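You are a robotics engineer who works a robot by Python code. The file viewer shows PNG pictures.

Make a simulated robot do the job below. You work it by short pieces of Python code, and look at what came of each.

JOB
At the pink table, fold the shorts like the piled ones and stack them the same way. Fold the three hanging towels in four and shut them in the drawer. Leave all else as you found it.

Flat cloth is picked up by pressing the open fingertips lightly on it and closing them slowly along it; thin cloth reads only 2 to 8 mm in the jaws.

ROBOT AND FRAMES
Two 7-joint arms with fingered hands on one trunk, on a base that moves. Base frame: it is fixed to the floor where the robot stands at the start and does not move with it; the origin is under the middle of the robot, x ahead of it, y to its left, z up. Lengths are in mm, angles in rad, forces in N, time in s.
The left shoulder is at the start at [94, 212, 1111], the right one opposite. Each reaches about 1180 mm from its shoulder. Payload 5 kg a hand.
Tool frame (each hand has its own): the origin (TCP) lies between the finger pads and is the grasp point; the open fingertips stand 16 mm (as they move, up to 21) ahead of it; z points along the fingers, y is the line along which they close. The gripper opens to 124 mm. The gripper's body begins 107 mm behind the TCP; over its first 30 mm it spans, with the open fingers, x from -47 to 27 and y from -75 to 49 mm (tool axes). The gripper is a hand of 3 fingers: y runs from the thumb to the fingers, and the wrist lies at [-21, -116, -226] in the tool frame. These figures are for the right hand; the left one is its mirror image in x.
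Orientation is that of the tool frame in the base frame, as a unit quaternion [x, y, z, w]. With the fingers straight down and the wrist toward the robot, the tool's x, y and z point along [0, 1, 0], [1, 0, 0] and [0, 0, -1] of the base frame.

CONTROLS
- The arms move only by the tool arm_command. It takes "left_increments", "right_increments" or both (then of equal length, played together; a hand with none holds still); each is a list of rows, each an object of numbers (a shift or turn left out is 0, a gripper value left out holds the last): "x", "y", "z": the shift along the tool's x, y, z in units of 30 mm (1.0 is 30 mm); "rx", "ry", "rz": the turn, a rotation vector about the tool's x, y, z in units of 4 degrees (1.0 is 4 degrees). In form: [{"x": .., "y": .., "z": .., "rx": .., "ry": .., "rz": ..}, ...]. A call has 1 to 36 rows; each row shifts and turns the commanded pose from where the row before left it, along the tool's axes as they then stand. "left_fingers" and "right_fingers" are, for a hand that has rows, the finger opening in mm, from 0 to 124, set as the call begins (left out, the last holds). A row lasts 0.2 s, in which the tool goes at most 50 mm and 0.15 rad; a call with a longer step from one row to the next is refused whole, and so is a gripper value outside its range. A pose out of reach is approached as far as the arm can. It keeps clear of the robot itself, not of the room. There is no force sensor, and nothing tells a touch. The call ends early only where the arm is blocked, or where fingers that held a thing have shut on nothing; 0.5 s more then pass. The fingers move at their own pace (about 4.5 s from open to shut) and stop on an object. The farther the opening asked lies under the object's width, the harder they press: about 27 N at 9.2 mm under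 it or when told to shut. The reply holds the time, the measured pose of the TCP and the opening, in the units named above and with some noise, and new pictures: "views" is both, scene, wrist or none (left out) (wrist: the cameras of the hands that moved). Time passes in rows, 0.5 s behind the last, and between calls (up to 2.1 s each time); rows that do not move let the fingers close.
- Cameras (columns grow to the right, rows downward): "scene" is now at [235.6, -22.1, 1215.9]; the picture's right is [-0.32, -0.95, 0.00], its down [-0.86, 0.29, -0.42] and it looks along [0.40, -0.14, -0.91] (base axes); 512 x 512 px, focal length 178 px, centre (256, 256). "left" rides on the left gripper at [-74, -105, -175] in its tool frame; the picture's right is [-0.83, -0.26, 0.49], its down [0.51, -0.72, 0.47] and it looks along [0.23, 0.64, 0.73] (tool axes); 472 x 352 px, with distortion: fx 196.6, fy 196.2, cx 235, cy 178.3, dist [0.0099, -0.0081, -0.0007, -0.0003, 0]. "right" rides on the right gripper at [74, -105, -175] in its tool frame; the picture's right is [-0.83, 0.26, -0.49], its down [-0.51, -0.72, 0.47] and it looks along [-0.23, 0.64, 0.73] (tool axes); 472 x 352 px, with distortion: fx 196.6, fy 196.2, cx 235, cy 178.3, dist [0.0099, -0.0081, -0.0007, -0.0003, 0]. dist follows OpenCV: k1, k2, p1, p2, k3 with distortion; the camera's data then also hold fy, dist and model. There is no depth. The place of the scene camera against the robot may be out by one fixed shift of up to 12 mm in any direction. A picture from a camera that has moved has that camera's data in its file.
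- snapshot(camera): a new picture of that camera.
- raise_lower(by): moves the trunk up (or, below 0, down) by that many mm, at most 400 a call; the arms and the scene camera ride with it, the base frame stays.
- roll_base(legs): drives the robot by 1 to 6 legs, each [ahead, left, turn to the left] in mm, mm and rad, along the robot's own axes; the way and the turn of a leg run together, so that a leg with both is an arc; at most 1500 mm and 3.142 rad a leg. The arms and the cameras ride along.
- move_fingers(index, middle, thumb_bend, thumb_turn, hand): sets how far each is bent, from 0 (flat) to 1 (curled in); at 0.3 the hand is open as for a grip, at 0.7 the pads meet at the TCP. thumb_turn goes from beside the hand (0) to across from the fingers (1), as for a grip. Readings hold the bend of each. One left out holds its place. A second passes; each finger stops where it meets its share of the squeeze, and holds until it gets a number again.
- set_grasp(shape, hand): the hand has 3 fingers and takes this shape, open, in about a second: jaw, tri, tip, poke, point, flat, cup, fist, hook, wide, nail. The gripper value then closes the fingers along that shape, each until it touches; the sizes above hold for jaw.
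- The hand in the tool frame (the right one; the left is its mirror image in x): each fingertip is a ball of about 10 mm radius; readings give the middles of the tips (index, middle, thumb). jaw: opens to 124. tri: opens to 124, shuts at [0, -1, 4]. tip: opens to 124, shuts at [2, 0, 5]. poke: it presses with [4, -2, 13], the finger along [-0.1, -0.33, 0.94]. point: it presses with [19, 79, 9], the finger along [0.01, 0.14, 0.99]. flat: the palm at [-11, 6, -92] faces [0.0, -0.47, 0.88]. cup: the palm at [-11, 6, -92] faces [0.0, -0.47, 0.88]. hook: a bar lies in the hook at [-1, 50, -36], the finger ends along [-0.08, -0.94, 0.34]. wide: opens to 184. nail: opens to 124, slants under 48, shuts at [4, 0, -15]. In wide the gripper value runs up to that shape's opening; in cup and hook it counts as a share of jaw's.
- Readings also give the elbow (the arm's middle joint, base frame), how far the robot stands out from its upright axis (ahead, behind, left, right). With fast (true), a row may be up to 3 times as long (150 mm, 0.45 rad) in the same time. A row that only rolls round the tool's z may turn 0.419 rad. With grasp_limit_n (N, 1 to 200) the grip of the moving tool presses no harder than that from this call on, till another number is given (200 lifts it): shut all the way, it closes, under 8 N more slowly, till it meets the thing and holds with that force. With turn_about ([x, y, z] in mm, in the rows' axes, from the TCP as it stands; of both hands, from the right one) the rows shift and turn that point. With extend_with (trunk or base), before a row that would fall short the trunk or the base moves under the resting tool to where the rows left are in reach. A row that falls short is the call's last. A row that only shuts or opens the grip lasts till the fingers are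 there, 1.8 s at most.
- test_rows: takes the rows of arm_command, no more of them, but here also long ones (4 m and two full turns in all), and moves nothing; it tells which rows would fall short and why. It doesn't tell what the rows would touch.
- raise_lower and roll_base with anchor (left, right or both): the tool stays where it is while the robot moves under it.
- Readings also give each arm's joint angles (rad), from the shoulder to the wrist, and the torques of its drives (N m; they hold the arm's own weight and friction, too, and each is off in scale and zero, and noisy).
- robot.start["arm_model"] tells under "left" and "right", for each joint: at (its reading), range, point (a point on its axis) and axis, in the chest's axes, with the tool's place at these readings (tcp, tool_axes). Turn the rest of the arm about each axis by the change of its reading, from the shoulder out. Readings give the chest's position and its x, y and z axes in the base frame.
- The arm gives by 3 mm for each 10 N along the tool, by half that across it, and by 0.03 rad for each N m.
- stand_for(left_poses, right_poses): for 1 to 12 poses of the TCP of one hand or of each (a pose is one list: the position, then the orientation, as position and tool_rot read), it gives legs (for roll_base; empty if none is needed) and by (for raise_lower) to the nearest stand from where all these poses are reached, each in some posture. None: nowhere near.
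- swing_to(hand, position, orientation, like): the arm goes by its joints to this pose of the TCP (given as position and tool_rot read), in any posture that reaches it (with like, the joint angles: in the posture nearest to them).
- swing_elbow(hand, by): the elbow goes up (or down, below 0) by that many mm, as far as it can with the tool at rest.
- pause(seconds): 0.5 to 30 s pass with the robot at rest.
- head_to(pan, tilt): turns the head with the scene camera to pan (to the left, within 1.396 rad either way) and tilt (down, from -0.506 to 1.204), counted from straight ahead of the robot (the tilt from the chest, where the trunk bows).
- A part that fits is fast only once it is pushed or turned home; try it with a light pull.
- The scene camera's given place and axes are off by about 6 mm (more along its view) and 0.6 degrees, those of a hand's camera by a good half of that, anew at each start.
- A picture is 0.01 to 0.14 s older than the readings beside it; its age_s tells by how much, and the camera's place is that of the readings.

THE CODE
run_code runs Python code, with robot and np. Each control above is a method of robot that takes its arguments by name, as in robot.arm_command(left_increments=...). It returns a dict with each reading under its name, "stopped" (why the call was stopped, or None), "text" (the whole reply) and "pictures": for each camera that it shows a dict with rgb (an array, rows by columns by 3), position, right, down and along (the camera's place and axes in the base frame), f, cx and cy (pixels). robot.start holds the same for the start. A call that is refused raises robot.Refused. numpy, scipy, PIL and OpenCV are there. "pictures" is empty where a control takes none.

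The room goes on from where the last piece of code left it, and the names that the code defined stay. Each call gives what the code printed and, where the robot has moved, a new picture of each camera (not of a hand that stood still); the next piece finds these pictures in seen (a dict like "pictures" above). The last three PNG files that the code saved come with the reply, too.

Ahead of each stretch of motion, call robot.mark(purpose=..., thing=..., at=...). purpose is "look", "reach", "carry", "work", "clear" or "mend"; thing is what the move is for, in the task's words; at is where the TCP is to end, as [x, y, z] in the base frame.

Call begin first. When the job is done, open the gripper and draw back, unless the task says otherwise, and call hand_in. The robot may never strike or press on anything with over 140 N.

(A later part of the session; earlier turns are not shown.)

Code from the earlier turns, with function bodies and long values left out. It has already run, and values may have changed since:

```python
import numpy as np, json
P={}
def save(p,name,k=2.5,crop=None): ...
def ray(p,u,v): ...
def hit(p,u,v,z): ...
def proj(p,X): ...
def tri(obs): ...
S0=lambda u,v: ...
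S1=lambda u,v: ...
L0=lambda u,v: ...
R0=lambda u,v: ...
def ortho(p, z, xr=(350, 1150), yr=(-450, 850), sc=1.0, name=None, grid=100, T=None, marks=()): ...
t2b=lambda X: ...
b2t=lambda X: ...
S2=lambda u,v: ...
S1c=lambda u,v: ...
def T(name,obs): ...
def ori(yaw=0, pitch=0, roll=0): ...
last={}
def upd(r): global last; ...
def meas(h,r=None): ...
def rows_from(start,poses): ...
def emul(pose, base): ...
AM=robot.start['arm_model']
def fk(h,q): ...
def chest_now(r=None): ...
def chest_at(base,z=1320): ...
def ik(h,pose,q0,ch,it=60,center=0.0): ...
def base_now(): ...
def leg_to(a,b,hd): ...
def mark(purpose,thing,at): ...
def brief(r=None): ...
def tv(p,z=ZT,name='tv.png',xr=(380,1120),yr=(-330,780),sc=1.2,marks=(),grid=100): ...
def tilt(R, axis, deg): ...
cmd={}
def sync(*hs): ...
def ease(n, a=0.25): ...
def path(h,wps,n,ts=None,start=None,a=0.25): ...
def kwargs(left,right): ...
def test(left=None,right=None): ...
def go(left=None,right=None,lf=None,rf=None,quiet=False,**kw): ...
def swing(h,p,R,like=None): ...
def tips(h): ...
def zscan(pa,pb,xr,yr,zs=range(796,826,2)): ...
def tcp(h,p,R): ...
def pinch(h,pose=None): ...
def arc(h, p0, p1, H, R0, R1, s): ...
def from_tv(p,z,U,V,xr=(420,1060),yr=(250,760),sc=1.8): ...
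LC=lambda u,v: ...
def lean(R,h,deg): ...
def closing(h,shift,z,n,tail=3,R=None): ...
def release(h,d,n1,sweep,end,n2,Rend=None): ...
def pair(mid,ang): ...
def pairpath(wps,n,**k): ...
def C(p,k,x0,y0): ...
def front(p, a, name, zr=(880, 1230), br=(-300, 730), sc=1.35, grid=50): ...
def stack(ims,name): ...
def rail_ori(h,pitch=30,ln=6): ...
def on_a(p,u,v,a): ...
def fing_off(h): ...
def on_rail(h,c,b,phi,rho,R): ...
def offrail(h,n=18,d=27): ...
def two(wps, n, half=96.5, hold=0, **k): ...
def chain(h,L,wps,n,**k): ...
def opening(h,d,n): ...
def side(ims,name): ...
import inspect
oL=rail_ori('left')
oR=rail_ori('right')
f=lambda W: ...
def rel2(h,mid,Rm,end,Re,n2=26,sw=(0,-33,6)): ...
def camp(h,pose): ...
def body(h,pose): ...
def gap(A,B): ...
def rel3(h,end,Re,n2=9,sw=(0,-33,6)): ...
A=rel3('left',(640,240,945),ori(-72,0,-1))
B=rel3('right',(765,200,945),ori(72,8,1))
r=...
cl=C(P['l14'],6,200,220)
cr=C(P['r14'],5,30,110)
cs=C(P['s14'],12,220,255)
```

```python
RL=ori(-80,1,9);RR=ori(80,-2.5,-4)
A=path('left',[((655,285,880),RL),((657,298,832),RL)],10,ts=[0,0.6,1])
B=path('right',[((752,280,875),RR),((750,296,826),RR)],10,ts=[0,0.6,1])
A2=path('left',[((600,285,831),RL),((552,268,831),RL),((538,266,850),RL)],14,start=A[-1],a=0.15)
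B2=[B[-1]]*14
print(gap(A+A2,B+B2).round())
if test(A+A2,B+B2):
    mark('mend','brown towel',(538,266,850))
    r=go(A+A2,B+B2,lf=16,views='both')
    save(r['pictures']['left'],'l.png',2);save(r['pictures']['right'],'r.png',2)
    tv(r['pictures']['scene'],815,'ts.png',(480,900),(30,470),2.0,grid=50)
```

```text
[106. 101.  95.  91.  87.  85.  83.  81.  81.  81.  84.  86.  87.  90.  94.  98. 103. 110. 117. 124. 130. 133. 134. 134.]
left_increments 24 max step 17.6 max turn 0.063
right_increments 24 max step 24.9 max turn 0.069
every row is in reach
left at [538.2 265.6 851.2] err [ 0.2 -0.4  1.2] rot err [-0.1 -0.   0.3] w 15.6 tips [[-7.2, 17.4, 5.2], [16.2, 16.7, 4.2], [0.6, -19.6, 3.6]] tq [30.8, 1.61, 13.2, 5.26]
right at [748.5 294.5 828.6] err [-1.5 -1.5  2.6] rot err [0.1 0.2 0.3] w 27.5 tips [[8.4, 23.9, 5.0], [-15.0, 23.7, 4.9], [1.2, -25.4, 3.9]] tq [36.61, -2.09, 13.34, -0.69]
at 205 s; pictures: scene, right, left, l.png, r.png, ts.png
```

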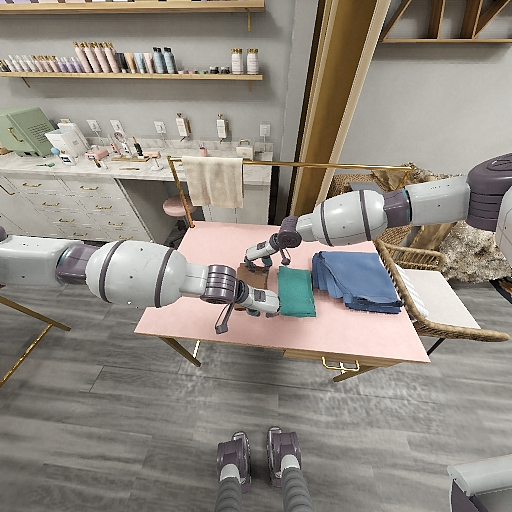

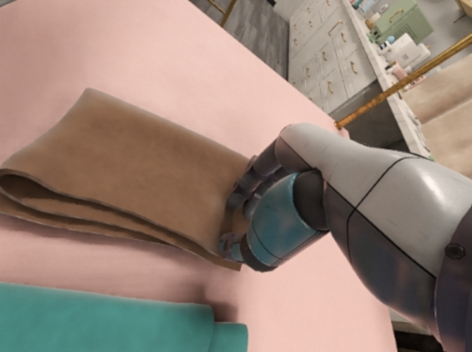

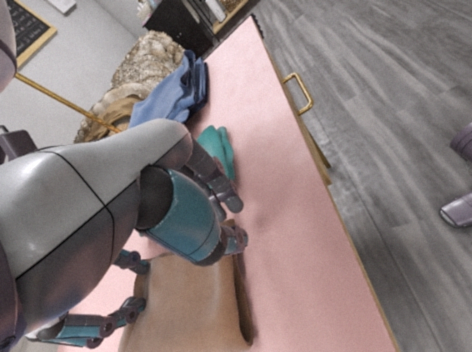

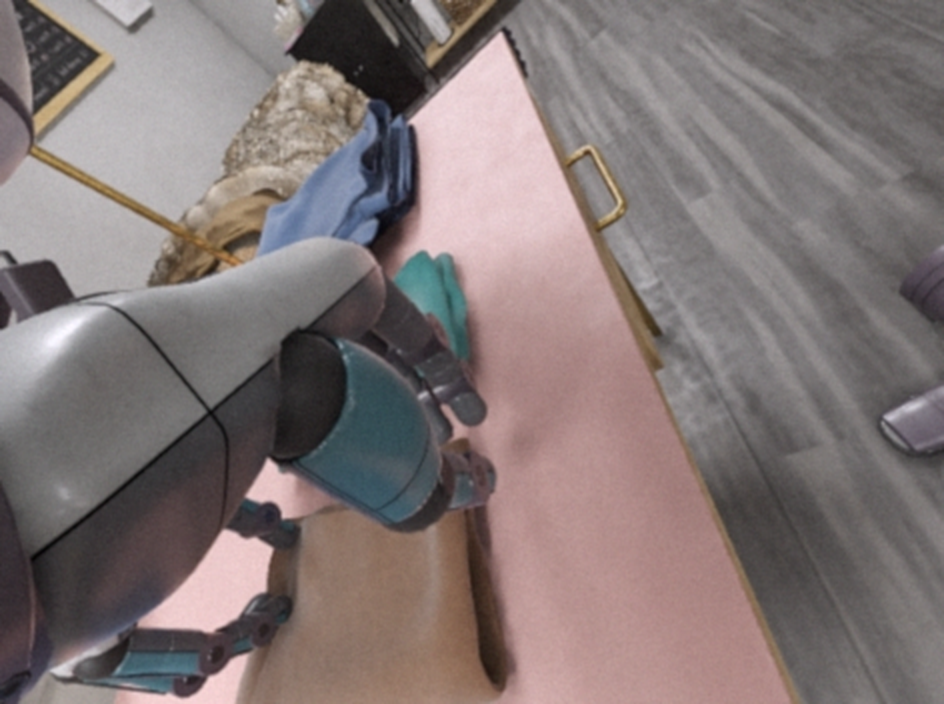

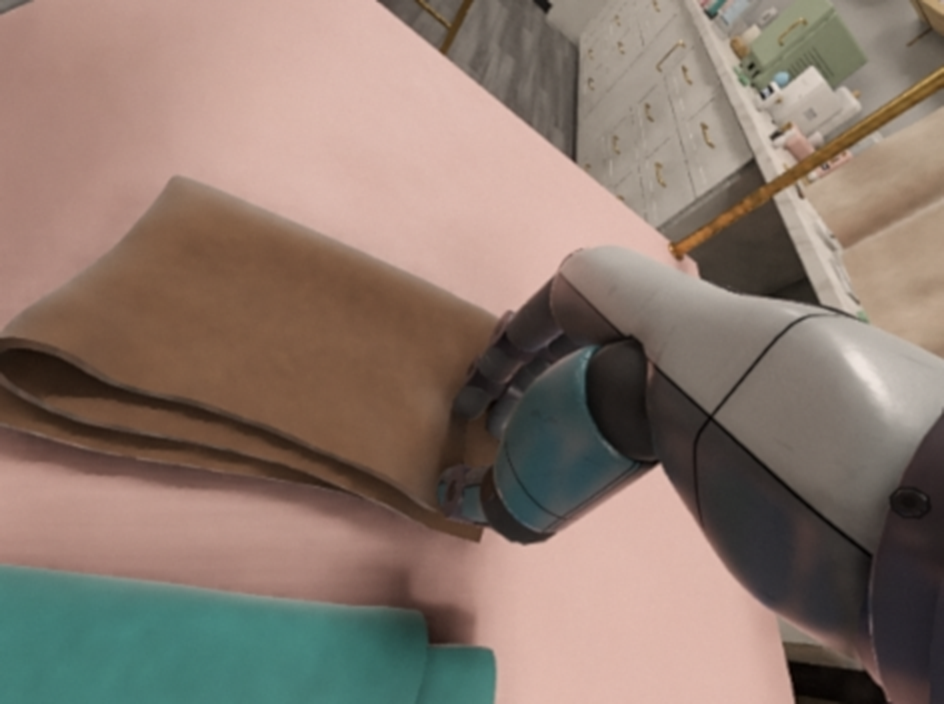

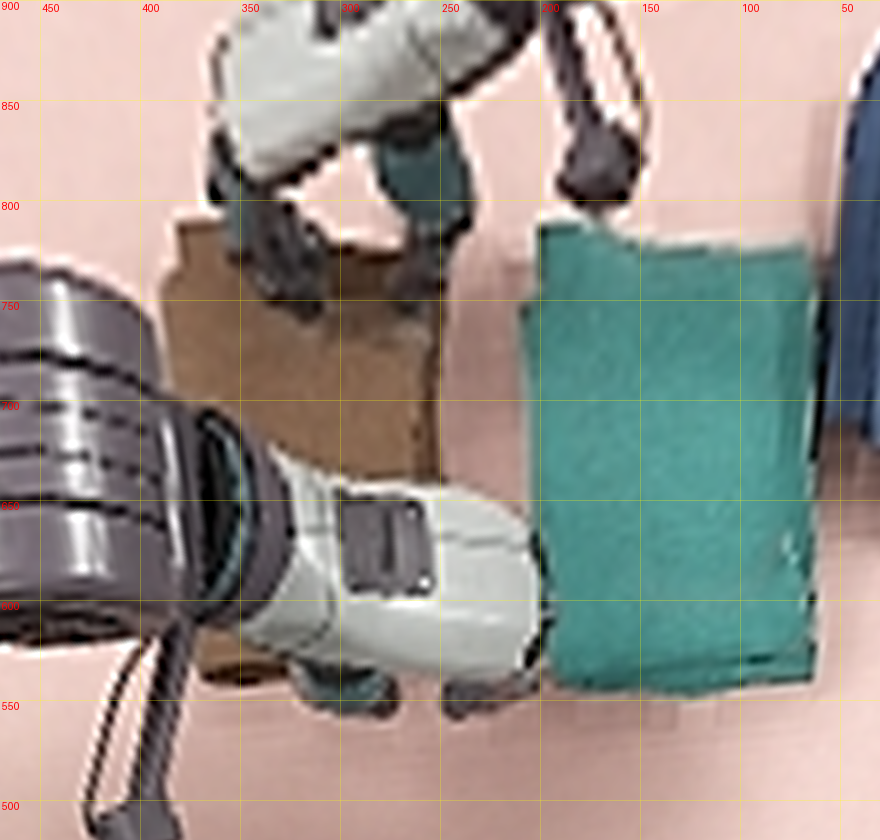

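```python
P['l15']=r['pictures']['left'];P['r15']=r['pictures']['right'];P['s15']=r['pictures']['scene']
bl=545;e=bl+138
def seqs(bl,e):
    FL=[((600,330,950),ori(-60,8,3)),((800,500,1150),ori(-20,22,-3)),((1002,608,1212),oL),((1027,608,1166),oL),((965,608,1275),oL),((880,618,1335),oL),((800,bl+96,1250),rail_ori('left',25)),((800,bl+96,1080),rail_ori('left',25)),((690,bl+96,897),rail_ori('left',20)),((592,bl+96,831),rail_ori('left',14)),((572,bl+96,865),ori(0,5,-4)),((600,e-17,862),ori(-90,3.5)),((600,e-17,819),ori(-90,3.5)),((600,bl,900),ori(-90,0)),((600,bl-135,832),ori(-90,-6))]
    FR=[((780,280,950),ori(60,8,0)),((860,340,1150),ori(20,22,3)),((1002,417,1212),oR),((1027,417,1166),oR),((965,417,1275),oR),((880,427,1335),oR),((800,bl-96,1250),rail_ori('right',25)),((800,bl-96,1080),rail_ori('right',25)),((690,bl-96,897),rail_ori('right',20)),((592,bl-96,831),rail_ori('right',14)),((574,bl-96,865),ori(0,5,4)),((725,e-17,862),ori(90,-2.5)),((725,e-17,815),ori(90,-2.5)),((725,bl,900),ori(90,0)),((725,bl-135,832),ori(90,6))]
    return f(FL),f(FR)
FL,FR=seqs(bl,e)
test(FL,FR)
for base in [(88,233,0.19),(88,330,0.19),(88,400,0.19),(88,400,0.3),(88,470,0.19)]:
    print(base)
    for h,F in(('left',FL),('right',FR)):
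        q=np.array(last[h+'_joint angles']);lim=np.array(AM[h]['range']);o=[]
        for ps in F:
            q,er,_=ik(h,ps,q,chest_at(base,1320),center=0.3)
            m=np.minimum(q-lim[:,0],lim[:,1]-q);o.append(f'{er:.0f}/{m.min():.2f}j{m.argmin()}')
        print(' ',h,' '.join(o))
```

```text
left_increments 15 max step 330.0 max turn 1.567
right_increments 15 max step 264.4 max turn 1.575
every row is in reach
(88, 233, 0.19)
  left 0/0.26j3 0/0.49j3 0/1.01j3 0/1.02j1 0/0.91j3 0/0.71j3 0/0.52j3 0/0.52j3 0/0.44j3 0/0.36j3 0/0.28j3 0/0.64j5 0/0.65j5 0/0.61j3 0/0.57j3
  right 0/0.57j3 0/0.50j3 0/0.59j5 0/0.68j5 0/0.47j5 0/0.30j5 0/0.21j5 0/0.28j5 0/0.48j1 0/0.41j1 0/0.32j1 0/0.39j1 0/0.37j1 0/0.67j1 0/0.84j3
(88, 330, 0.19)
  left 0/0.28j3 0/0.45j3 0/0.93j3 0/0.94j1 0/0.84j3 0/0.63j3 0/0.43j3 0/0.43j3 0/0.34j3 0/0.26j3 0/0.19j3 0/0.70j3 0/0.75j3 0/0.53j3 0/0.56j3
  right 0/0.54j3 0/0.42j3 0/0.62j5 0/0.70j5 0/0.50j5 0/0.35j5 0/0.25j5 0/0.32j5 0/0.34j3 0/0.29j3 0/0.23j3 0/0.59j1 0/0.58j1 0/0.83j3 0/0.75j3
(88, 400, 0.19)
  left 0/0.32j3 0/0.44j3 0/0.91j1 0/0.86j1 0/0.81j3 0/0.60j3 0/0.39j3 0/0.39j3 0/0.31j3 0/0.22j3 0/0.15j3 0/0.62j3 0/0.68j3 0/0.51j3 0/0.59j3
  right 0/0.54j3 0/0.39j3 0/0.67j5 0/0.75j5 0/0.55j5 0/0.40j5 0/0.30j3 0/0.29j3 0/0.25j3 0/0.19j3 0/0.13j3 0/0.73j1 0/0.72j1 0/0.74j3 0/0.72j3
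(88, 400, 0.3)
  left 0/0.38j3 0/0.50j3 0/0.77j1 0/0.73j1 0/0.82j1 0/0.67j3 0/0.45j3 0/0.45j3 0/0.36j3 0/0.26j3 0/0.19j3 0/0.68j3 0/0.74j3 0/0.57j3 0/0.65j3
  right 0/0.49j3 0/0.33j3 0/0.64j5 0/0.72j5 0/0.53j5 0/0.38j5 0/0.24j3 0/0.23j3 0/0.20j3 0/0.15j3 0/0.09j3 0/0.85j1 0/0.84j1 0/0.68j3 0/0.66j3
(88, 470, 0.19)
  left 0/0.39j3 0/0.46j3 0/0.82j1 0/0.78j1 0/0.81j3 0/0.60j3 0/0.38j3 0/0.38j3 0/0.29j3 0/0.20j3 0/0.14j3 0/0.58j3 0/0.63j3 0/0.50j3 0/0.64j3
  right 0/0.57j3 0/0.39j3 0/0.69j3 0/0.76j3 0/0.60j3 0/0.42j3 0/0.23j3 0/0.23j3 0/0.18j3 0/0.13j3 0/0.06j3 0/0.85j3 0/0.85j1 0/0.68j3 0/0.71j3
at 205 s; pictures: scene
```

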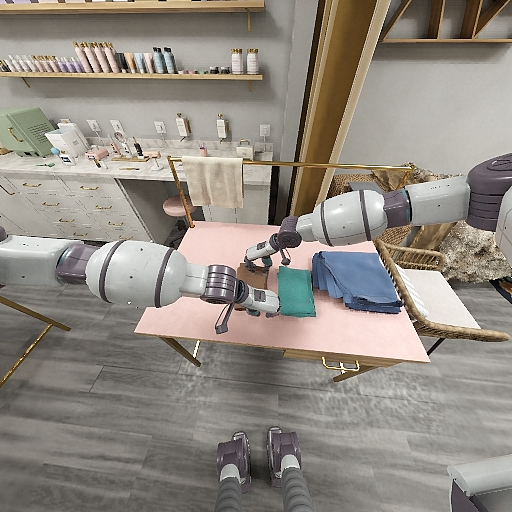

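```python
A=path('left',[((560,300,900),ori(-72,4,6)),((760,520,1110),ori(-28,18,-2)),((930,598,1218),ori(-4,29,-5)),((1002,608,1214),oL)],32,ts=[0,0.14,0.52,0.84,1],a=0.15)
B=path('right',[((755,296,885),ori(76,0,-3)),((830,335,1100),ori(32,18,3)),((935,403,1216),ori(4,29,5)),((1002,417,1213),oR)],32,ts=[0,0.14,0.52,0.84,1],a=0.15)
print(gap(A,B).round())
if test(A,B):
    mark('reach','beige towel',(1002,512,1213))
    r=go(A,B,lf=44,rf=44,views='both')
    P['l16']=r['pictures']['left'];P['r16']=r['pictures']['right'];P['s16']=r['pictures']['scene']
    front(P['l16'],1027,'f1.png',(900,1250),(330,730),2.2,25)
    front(P['r16'],1027,'f2.png',(900,1250),(330,730),2.2,25)
    tv(r['pictures']['scene'],815,'ts.png',(480,900),(30,470),2.0,grid=50)
```

```text
[134. 133. 132. 130. 128. 128. 129. 130. 134. 142. 139. 139. 142. 148. 156. 164. 170. 175. 179. 183. 167. 149. 132. 117. 106.  99.  92.  87.  84.  82.  81.
  80.]
left_increments 32 max step 40.5 max turn 0.087
right_increments 32 max step 24.3 max turn 0.095
every row is in reach
left at [1002.4  607.6 1215. ] err [ 0.4 -0.4  1. ] rot err [0.1 0.3 0.2] w 42.8 tips [[-8.5, 30.4, 5.2], [16.5, 30.5, 3.8], [-0.6, -33.5, 4.4]] tq [41.58, -0.16, 19.42, -0.9]
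right at [1001.5  416.3 1212.4] err [-0.5 -0.7 -0.6] rot err [0.  0.  0.4] w 44.9 tips [[7.6, 31.0, 4.9], [-15.2, 32.0, 5.0], [-0.3, -33.2, 2.8]] tq [46.38, -1.08, 17.07, -1.95]
at 212 s; pictures: scene, right, left, f1.png, f2.png, ts.png
```

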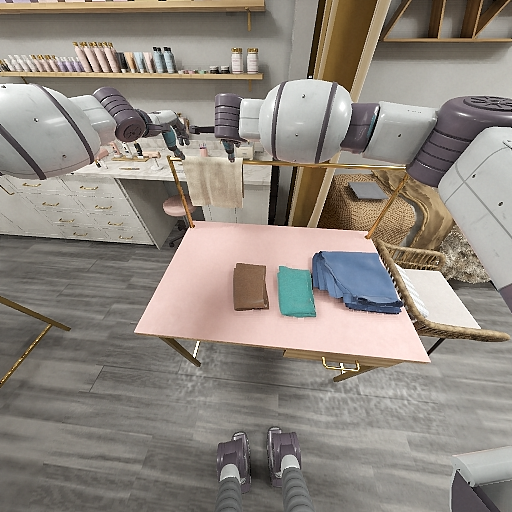

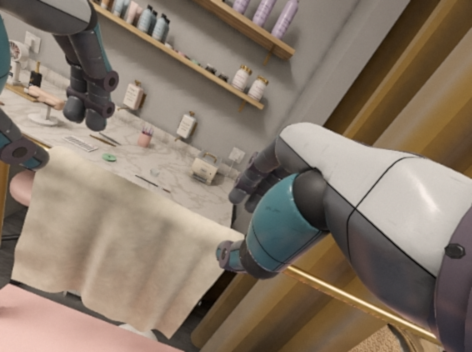

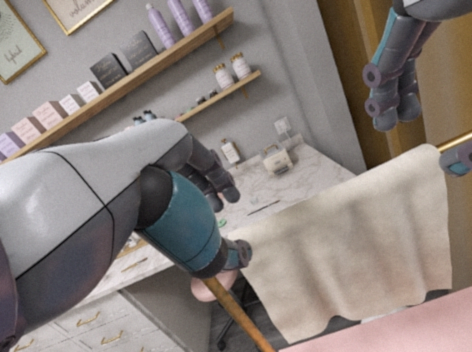

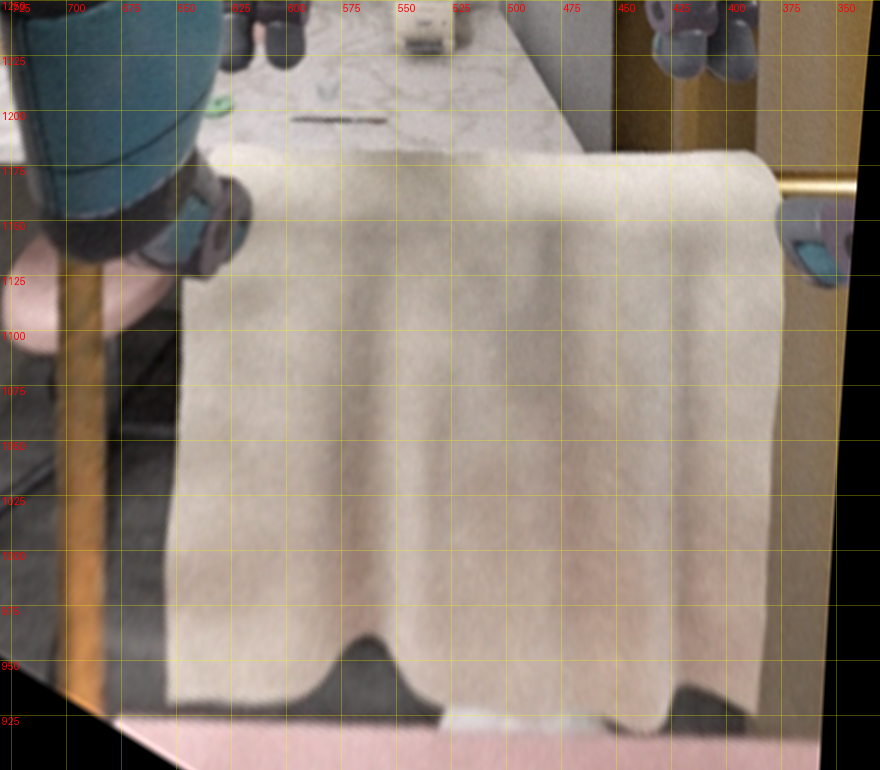

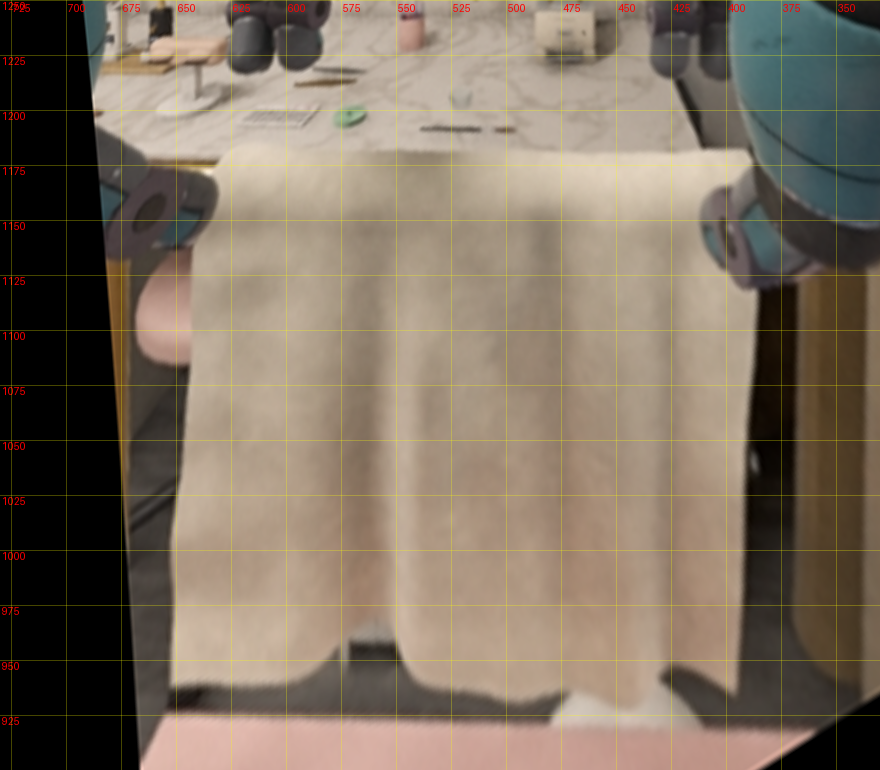

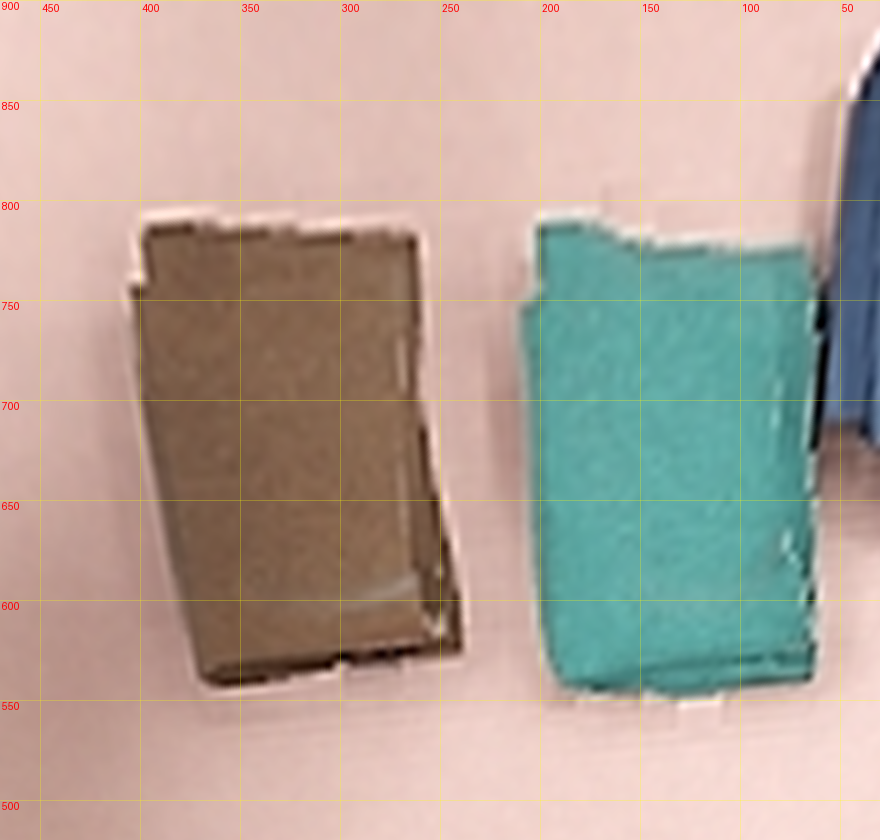

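```python
mark('reach','beige towel',(1026.5,512,1167))
L=path('left',[((1026.5,607,1167.5),oL)],6);Rr=path('right',[((1027,416,1167),oR)],6)
go(L,Rr)
r=go([cmd['left']]*8,[cmd['right']]*8,lf=0,rf=0,grasp_limit_n=8)
if 11<r['left_width']<20 and 11<r['right_width']<20:
    mark('carry','beige towel',(1013,512,1190))
    try:
        r=go(offrail('left'),offrail('right'),lf=0,rf=0,views='both')
    except RuntimeError as e:
        r=last
    print(r['stopped'])
    save(r['pictures']['left'],'l.png',2);save(r['pictures']['right'],'r.png',2)
```

```text
left at [1026.7  606.2 1168.4] err [ 0.2 -0.8  0.9] rot err [0.1 0.3 0.2] w 42.8 tips [[-8.5, 30.4, 5.2], [16.5, 30.5, 3.8], [-0.6, -33.5, 4.4]] tq [42.98, 0.67, 18.76, -0.95]
right at [1026.3  415.4 1166.6] err [-0.7 -0.6 -0.4] rot err [0.  0.  0.4] w 44.9 tips [[7.6, 31.0, 4.9], [-15.2, 32.0, 5.0], [-0.3, -33.2, 2.8]] tq [47.31, -2.47, 17.45, -1.96]
left at [1026.5  606.4 1168.8] err [-0.  -0.6  1.3] rot err [0.1 0.3 0.2] w 17.0 tips [[-9.4, 23.4, 6.4], [16.0, 23.4, 5.6], [0.9, -16.8, 4.0]] tq [41.66, 0.46, 17.78, -0.17]
right at [1024.6  415.8 1170.8] err [-2.4 -0.2  3.8] rot err [ 0.1 -0.2  0.5] w 15.3 tips [[8.9, 19.6, 5.2], [-16.0, 22.2, 4.9], [-0.5, -12.4, 3.5]] tq [42.19, -1.1, 13.34, -2.26]
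left at [1013.1  607.2 1191.5] err [0.1 0.2 0.6] rot err [0.1 0.3 0.2] w 14.3 tips [[-9.2, 15.6, 3.9], [15.8, 17.9, 4.4], [-0.9, -9.2, 3.2]] tq [43.3, 0.85, 19.1, -0.79]
right at [1012.9  414.9 1190.2] err [-0.6 -1.1 -0.2] rot err [ 0.1 -0.   0.5] w 11.9 tips [[8.8, 17.1, 4.0], [-15.5, 17.7, 4.6], [0.6, -8.5, 1.7]] tq [46.58, -1.74, 17.63, -1.85]
None
at 222 s; pictures: scene, right, left, l.png, r.png
```

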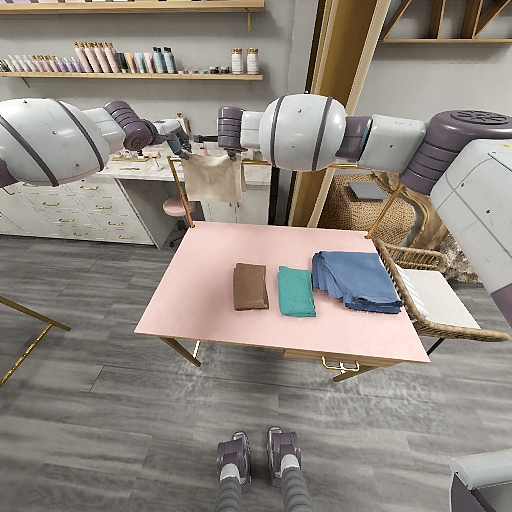

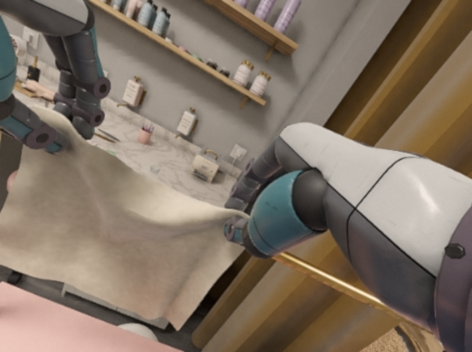

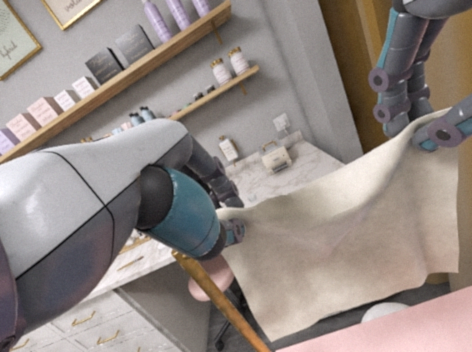

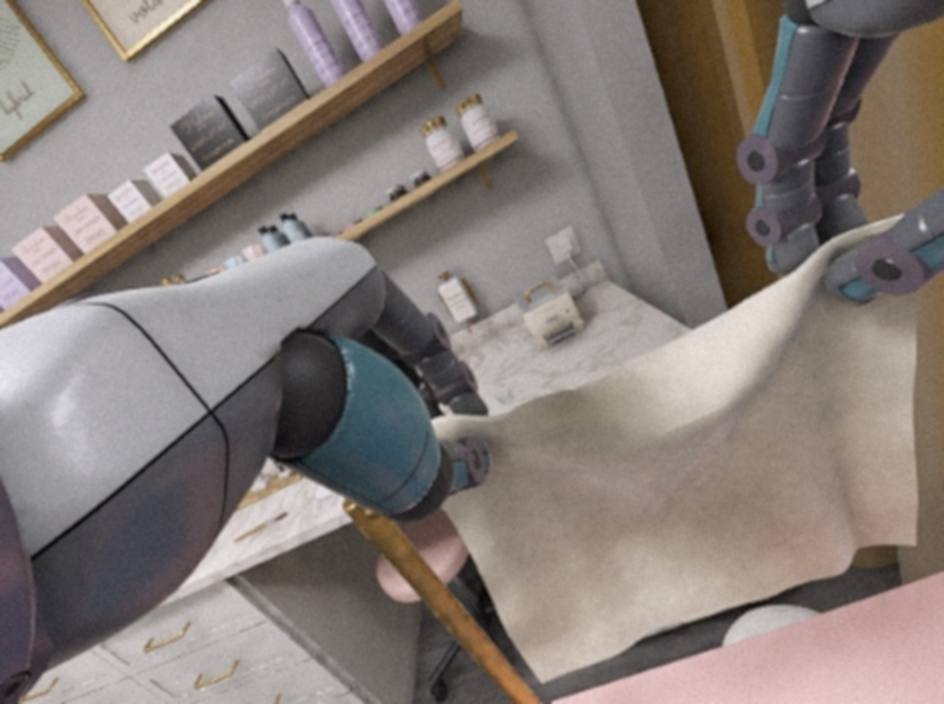

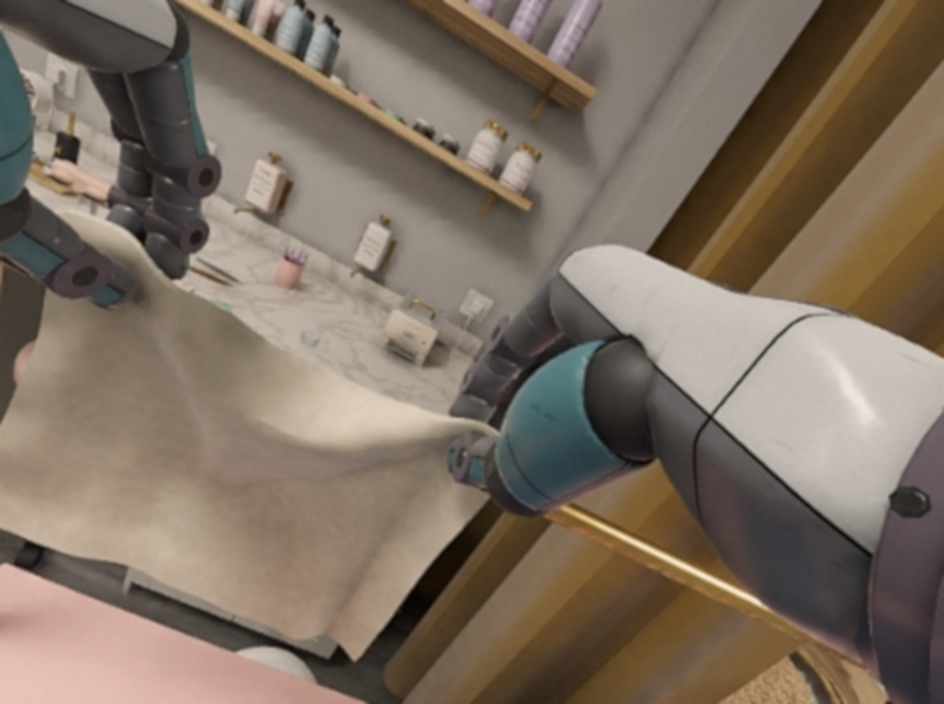

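```python
bm=511.5;bl=545
L,Rr=two([((965,bm,1275),30),((880,bm+4,1335),28),((800,bm+20,1250),25),((800,bl,1080),25)],30,half=95.5,hold=2)
if test(L,Rr):
    mark('carry','beige towel',(800,bl,1080))
    r=go(L,Rr,lf=0,rf=0,grasp_limit_n=200,views='both')
    P['l17']=r['pictures']['left'];P['r17']=r['pictures']['right']
    save(r['pictures']['scene'],'s.png',3,(130,130,400,400))
    save(r['pictures']['left'],'l.png',2);save(r['pictures']['right'],'r.png',2)
```

```text
left_increments 32 max step 25.6 max turn 0.012
right_increments 32 max step 25.6 max turn 0.012
every row is in reach
left at [ 800.5  639.9 1080.5] err [ 0.5 -0.6  0.5] rot err [-0.2  0.1  0. ] w 10.5 tips [[-7.7, 14.9, 3.8], [14.6, 15.0, 3.0], [-0.9, -8.4, 2.1]] tq [28.87, 2.26, 18.49, -0.07]
right at [ 798.4  447.6 1079.7] err [-1.6 -1.9 -0.3] rot err [0.  0.1 0.3] w 8.5 tips [[8.0, 15.9, 4.0], [-15.1, 13.9, 3.2], [0.8, -5.4, 2.3]] tq [40.26, -1.8, 16.4, 0.13]
at 228 s; pictures: scene, right, left, s.png, l.png, r.png
```

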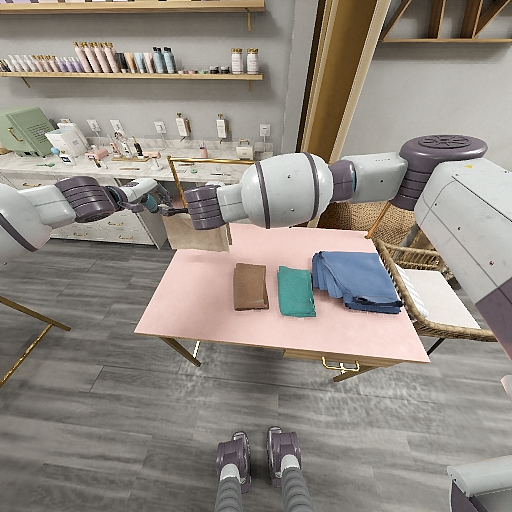

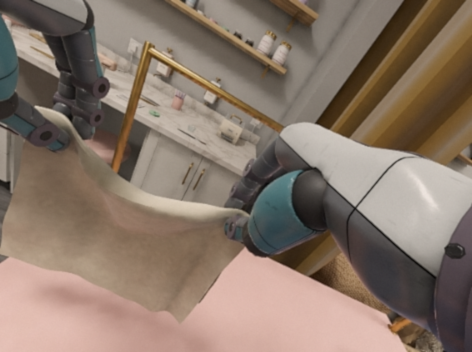

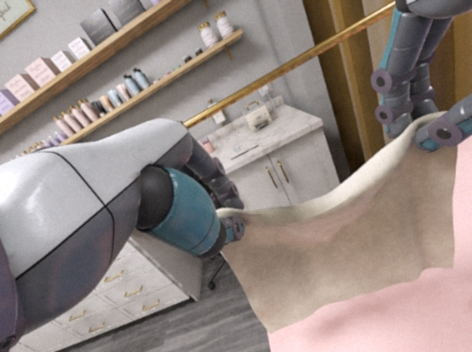

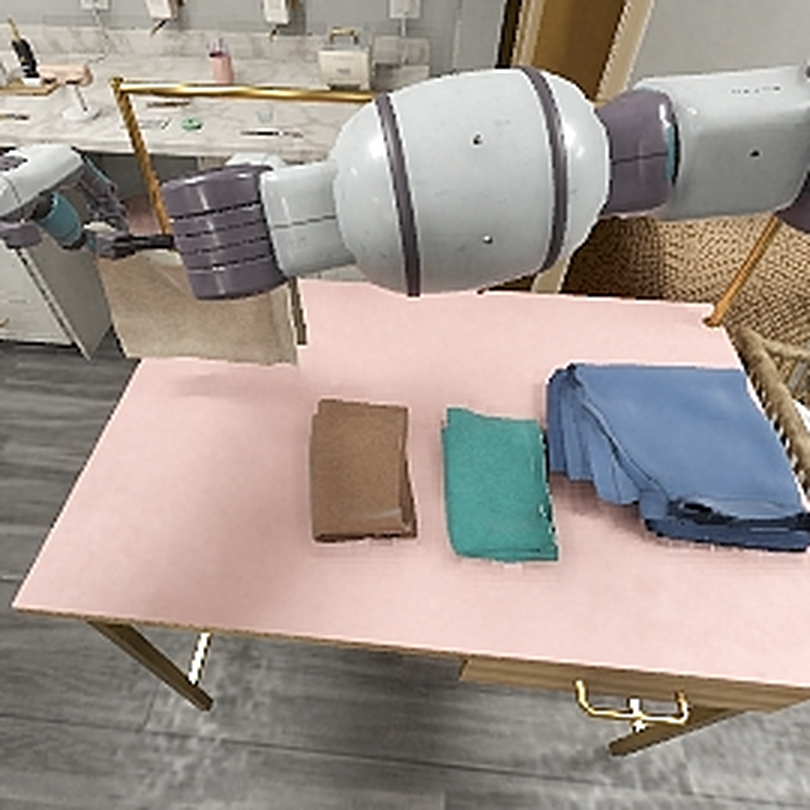

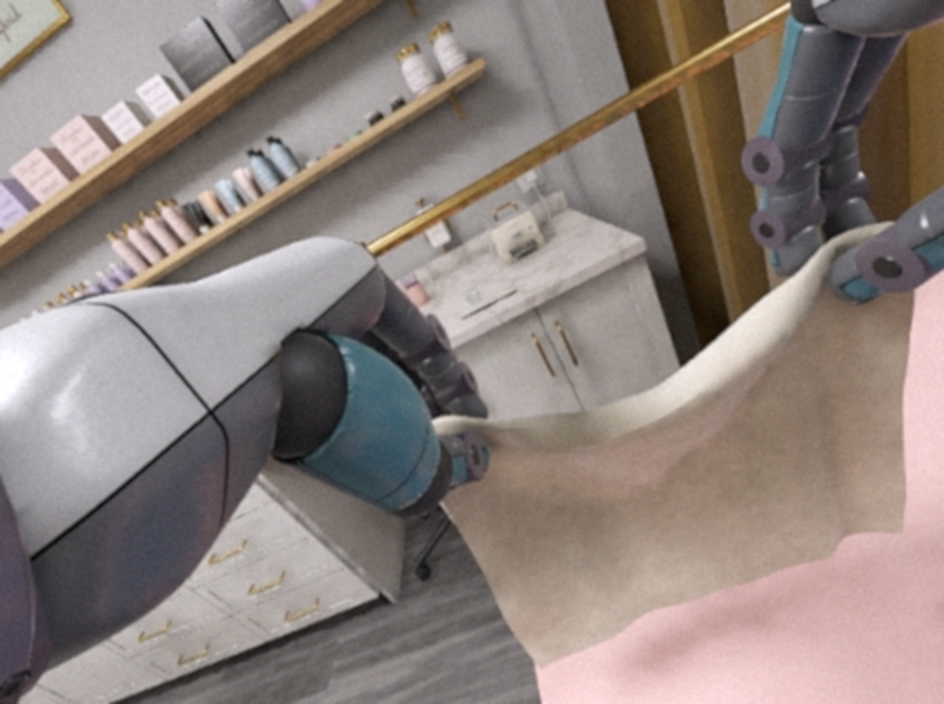

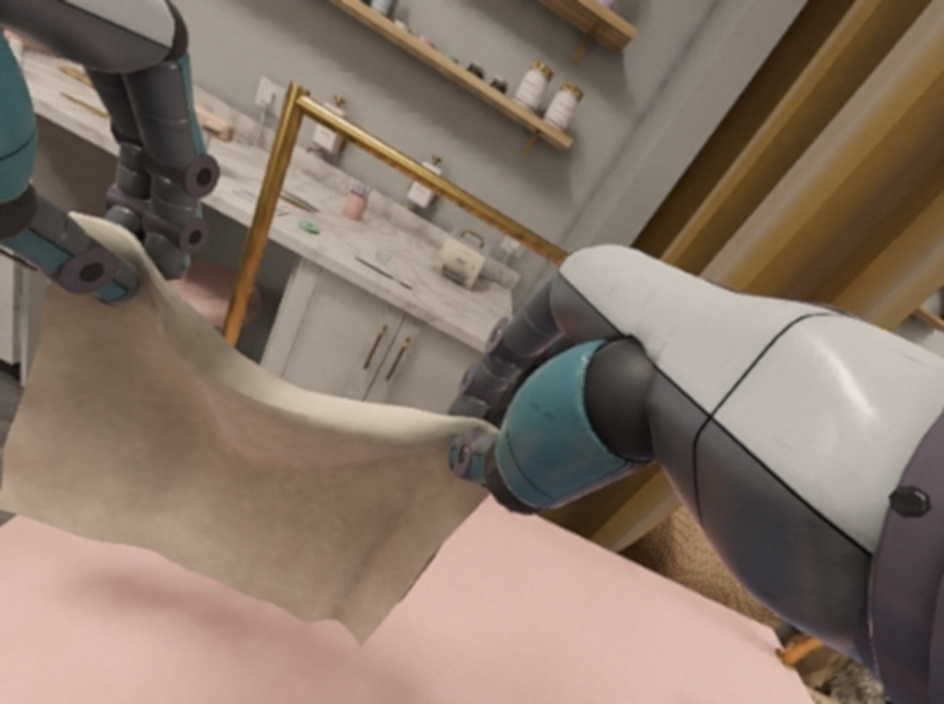

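```python
P['s17']=r['pictures']['scene']
cl=C(P['l17'],2,0,0);cr=C(P['r17'],2,0,0);cs=C(P['s17'],3,130,130)
T('front left',[cl(540,668),cr(0,510),cs(125,357)])
T('front right',[cl(903,532),cr(363,643),cs(298,363)])
T('back right',[cr(400,602),cs(306,343)])
T('sag',[cl(620,405),cr(320,393)])
front(P['l17'],795,'f1.png',(820,1130),(380,730),2.2,25)
front(P['r17'],795,'f2.png',(820,1130),(380,730),2.2,25)
```

```text
front left [845.6 607.4 882.7] table: [784.7 684.3 882.7] [3.1, 3.8, 2.1]
front right [826.5 353.6 882.9] table: [789.6 429.8 882.9] [6.0, 2.3, 7.4]
back right [850.1 338.7 906.3] table: [814.5 417.2 906.3] [2.5, 2.5]
sag [926.9 461.1 993.9] table: [879.4 546.3 993.9] [3.5, 3.5]
at 228 s; pictures: f1.png, f2.png
```

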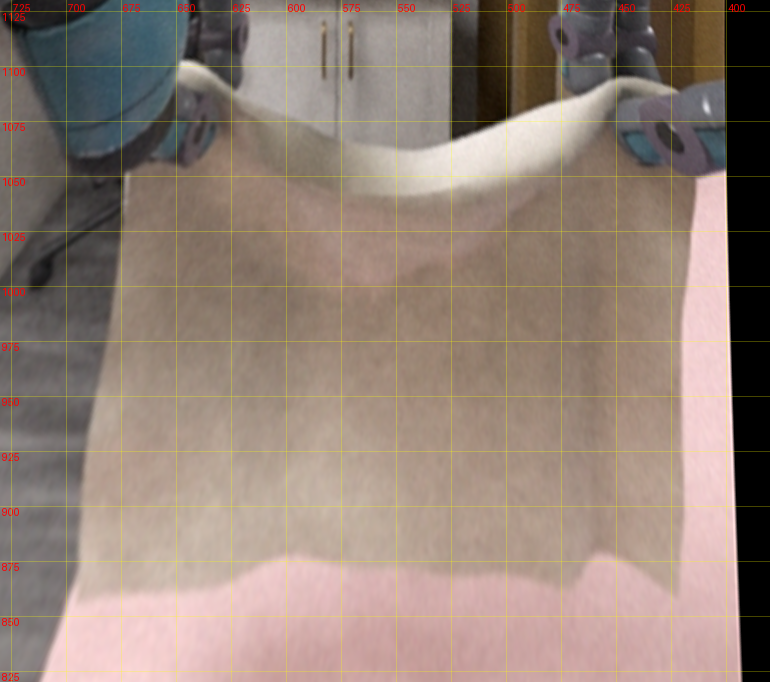

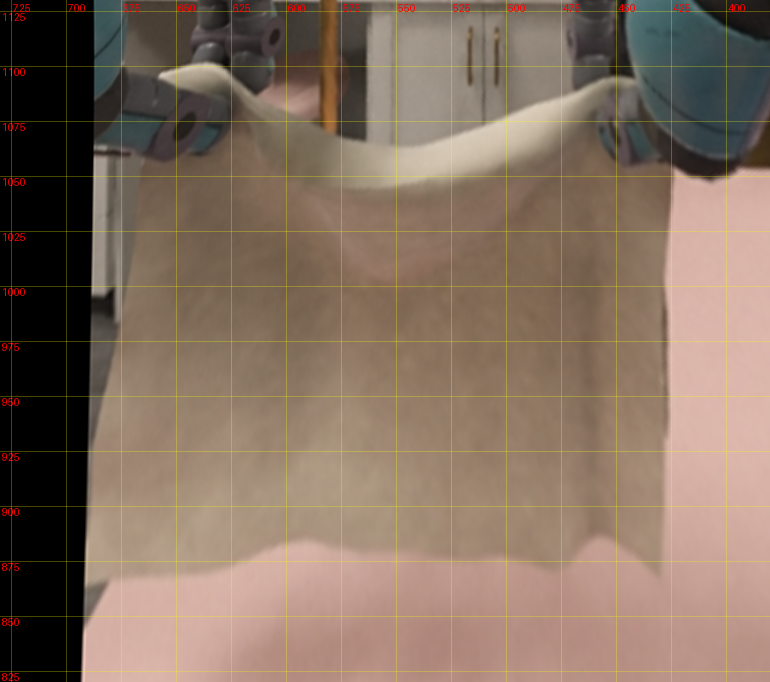

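```python
bl=542
mark('work','beige towel',(592,bl,831))
L2,R2=two([((785,bl,1003),25),((690,bl,897),20),((592,bl,831),14)],20,half=100.5)
if test(L2,R2):
    r=go(L2,R2,views='both')
    tv(r['pictures']['left'],808,'tl.png',(480,900),(320,760),2.0,grid=50)
    tv(r['pictures']['right'],808,'tr.png',(480,900),(320,760),2.0,grid=50)
    tv(r['pictures']['scene'],808,'ts.png',(480,900),(320,760),2.0,grid=50)
```

```text
left_increments 20 max step 23.4 max turn 0.019
right_increments 20 max step 23.4 max turn 0.019
every row is in reach
left at [592.3 641.5 831.6] err [ 0.3 -1.   0.6] rot err [0.2 0.3 0.2] w 10.5 tips [[-7.7, 14.9, 3.8], [14.6, 15.0, 3.0], [-0.9, -8.4, 2.1]] tq [17.81, 14.11, 13.67, 5.8]
right at [591.4 438.2 830.5] err [-0.6 -3.3 -0.5] rot err [-0.1  0.1  0.3] w 8.2 tips [[9.0, 15.1, 4.5], [-15.1, 13.9, 3.2], [0.8, -5.4, 2.3]] tq [32.41, -4.09, 13.23, 6.67]
at 233 s; pictures: scene, right, left, tl.png, tr.png, ts.png
```

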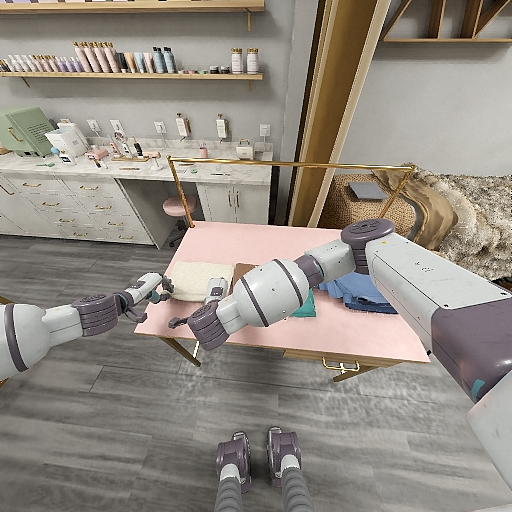

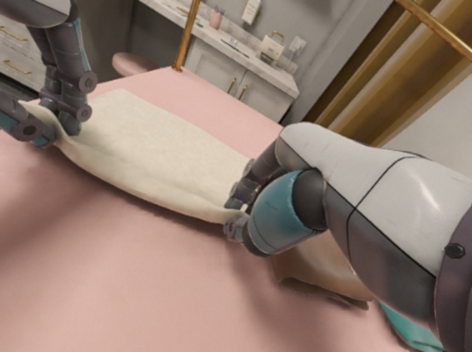

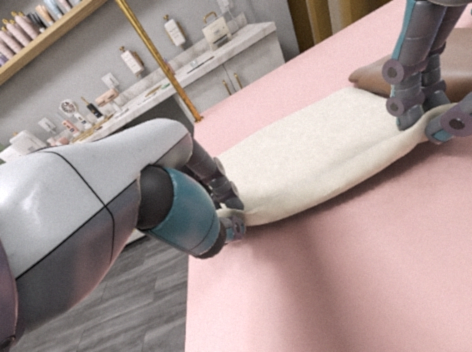

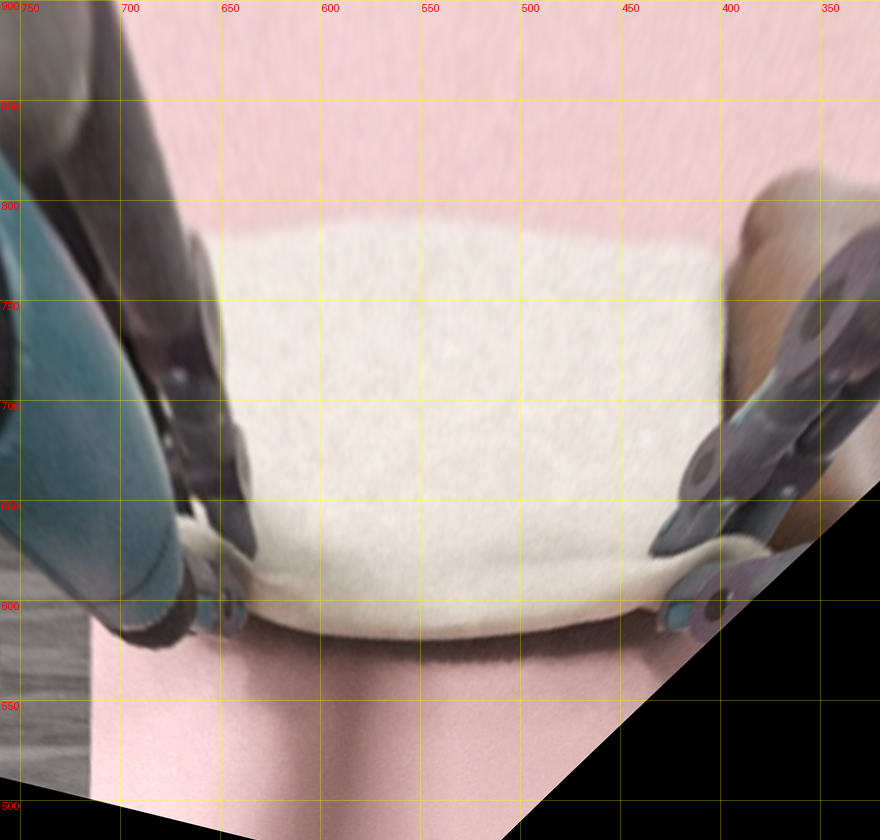

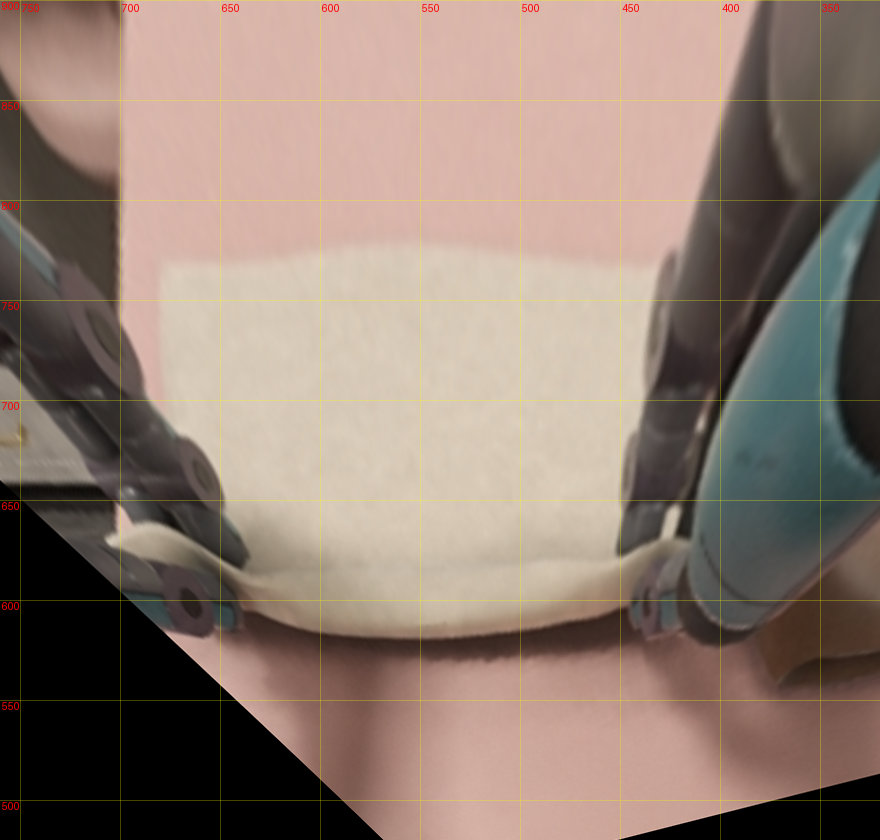

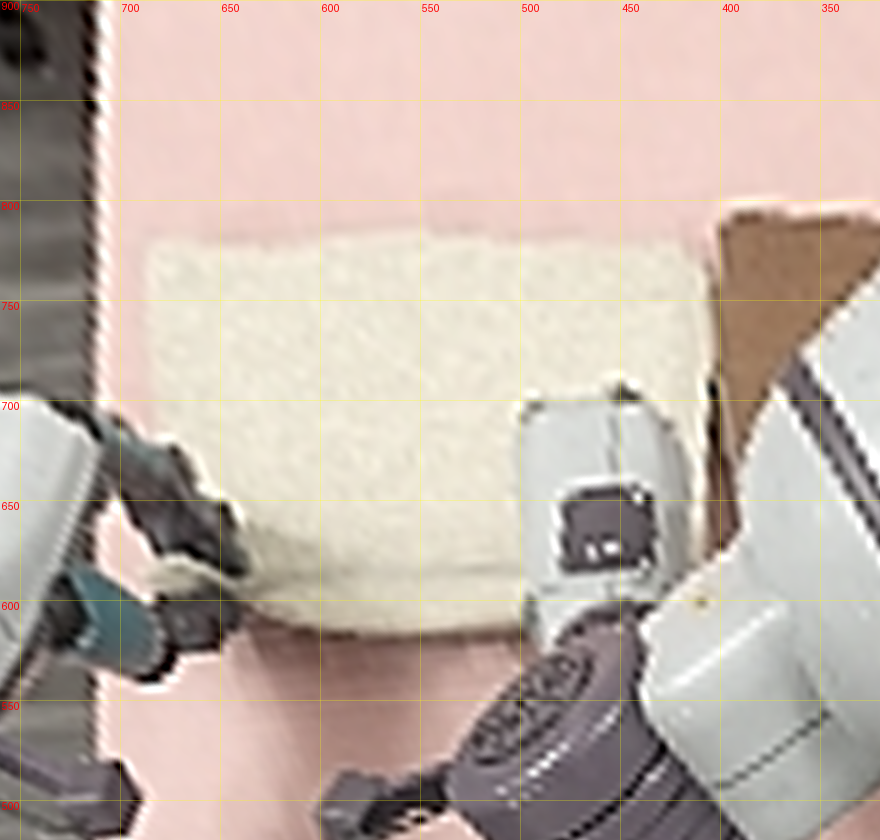

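```python
e=678
A=chain('left',opening('left',(-16,0,3),6),[((572,643,865),ori(0,5,-4)),((582,654,872),ori(-45,4,-2)),((596,e-17,862),ori(-90,3.5))],26,ts=[0,0.24,0.62,1],a=0.15)
B=chain('right',opening('right',(-16,0,3),6),[((574,442,865),ori(0,5,4)),((690,528,885),ori(45,2,2)),((730,e-15,862),ori(90,-2.5))],26,ts=[0,0.24,0.62,1],a=0.15)
if test(A,B):
    mark('reach','beige towel',(665,e-17,862))
    r=go(A,B,lf=40,rf=40,views='both')
    tv(r['pictures']['left'],808,'tl.png',(480,900),(320,760),2.0,grid=50)
    tv(r['pictures']['right'],808,'tr.png',(480,900),(320,760),2.0,grid=50)
    tv(r['pictures']['scene'],808,'ts.png',(480,900),(320,760),2.0,grid=50)
```

```text
left_increments 32 max step 6.6 max turn 0.122
right_increments 32 max step 22.8 max turn 0.122
every row is in reach
left at [596.  659.9 862.6] err [ 0.  -1.1  0.6] rot err [-0.1  0.2  0. ] w 40.8 tips [[-8.2, 28.9, 5.3], [15.3, 30.5, 4.6], [-0.3, -31.6, 2.8]] tq [28.68, 5.7, 16.25, 1.5]
right at [727.7 660.7 861.7] err [-2.3 -2.3 -0.3] rot err [-0.   0.   0.4] w 39.1 tips [[8.9, 29.1, 4.8], [-14.4, 29.9, 4.9], [0.3, -31.6, 4.6]] tq [45.79, -3.88, 15.43, -0.48]
at 240 s; pictures: scene, right, left, tl.png, tr.png, ts.png
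```

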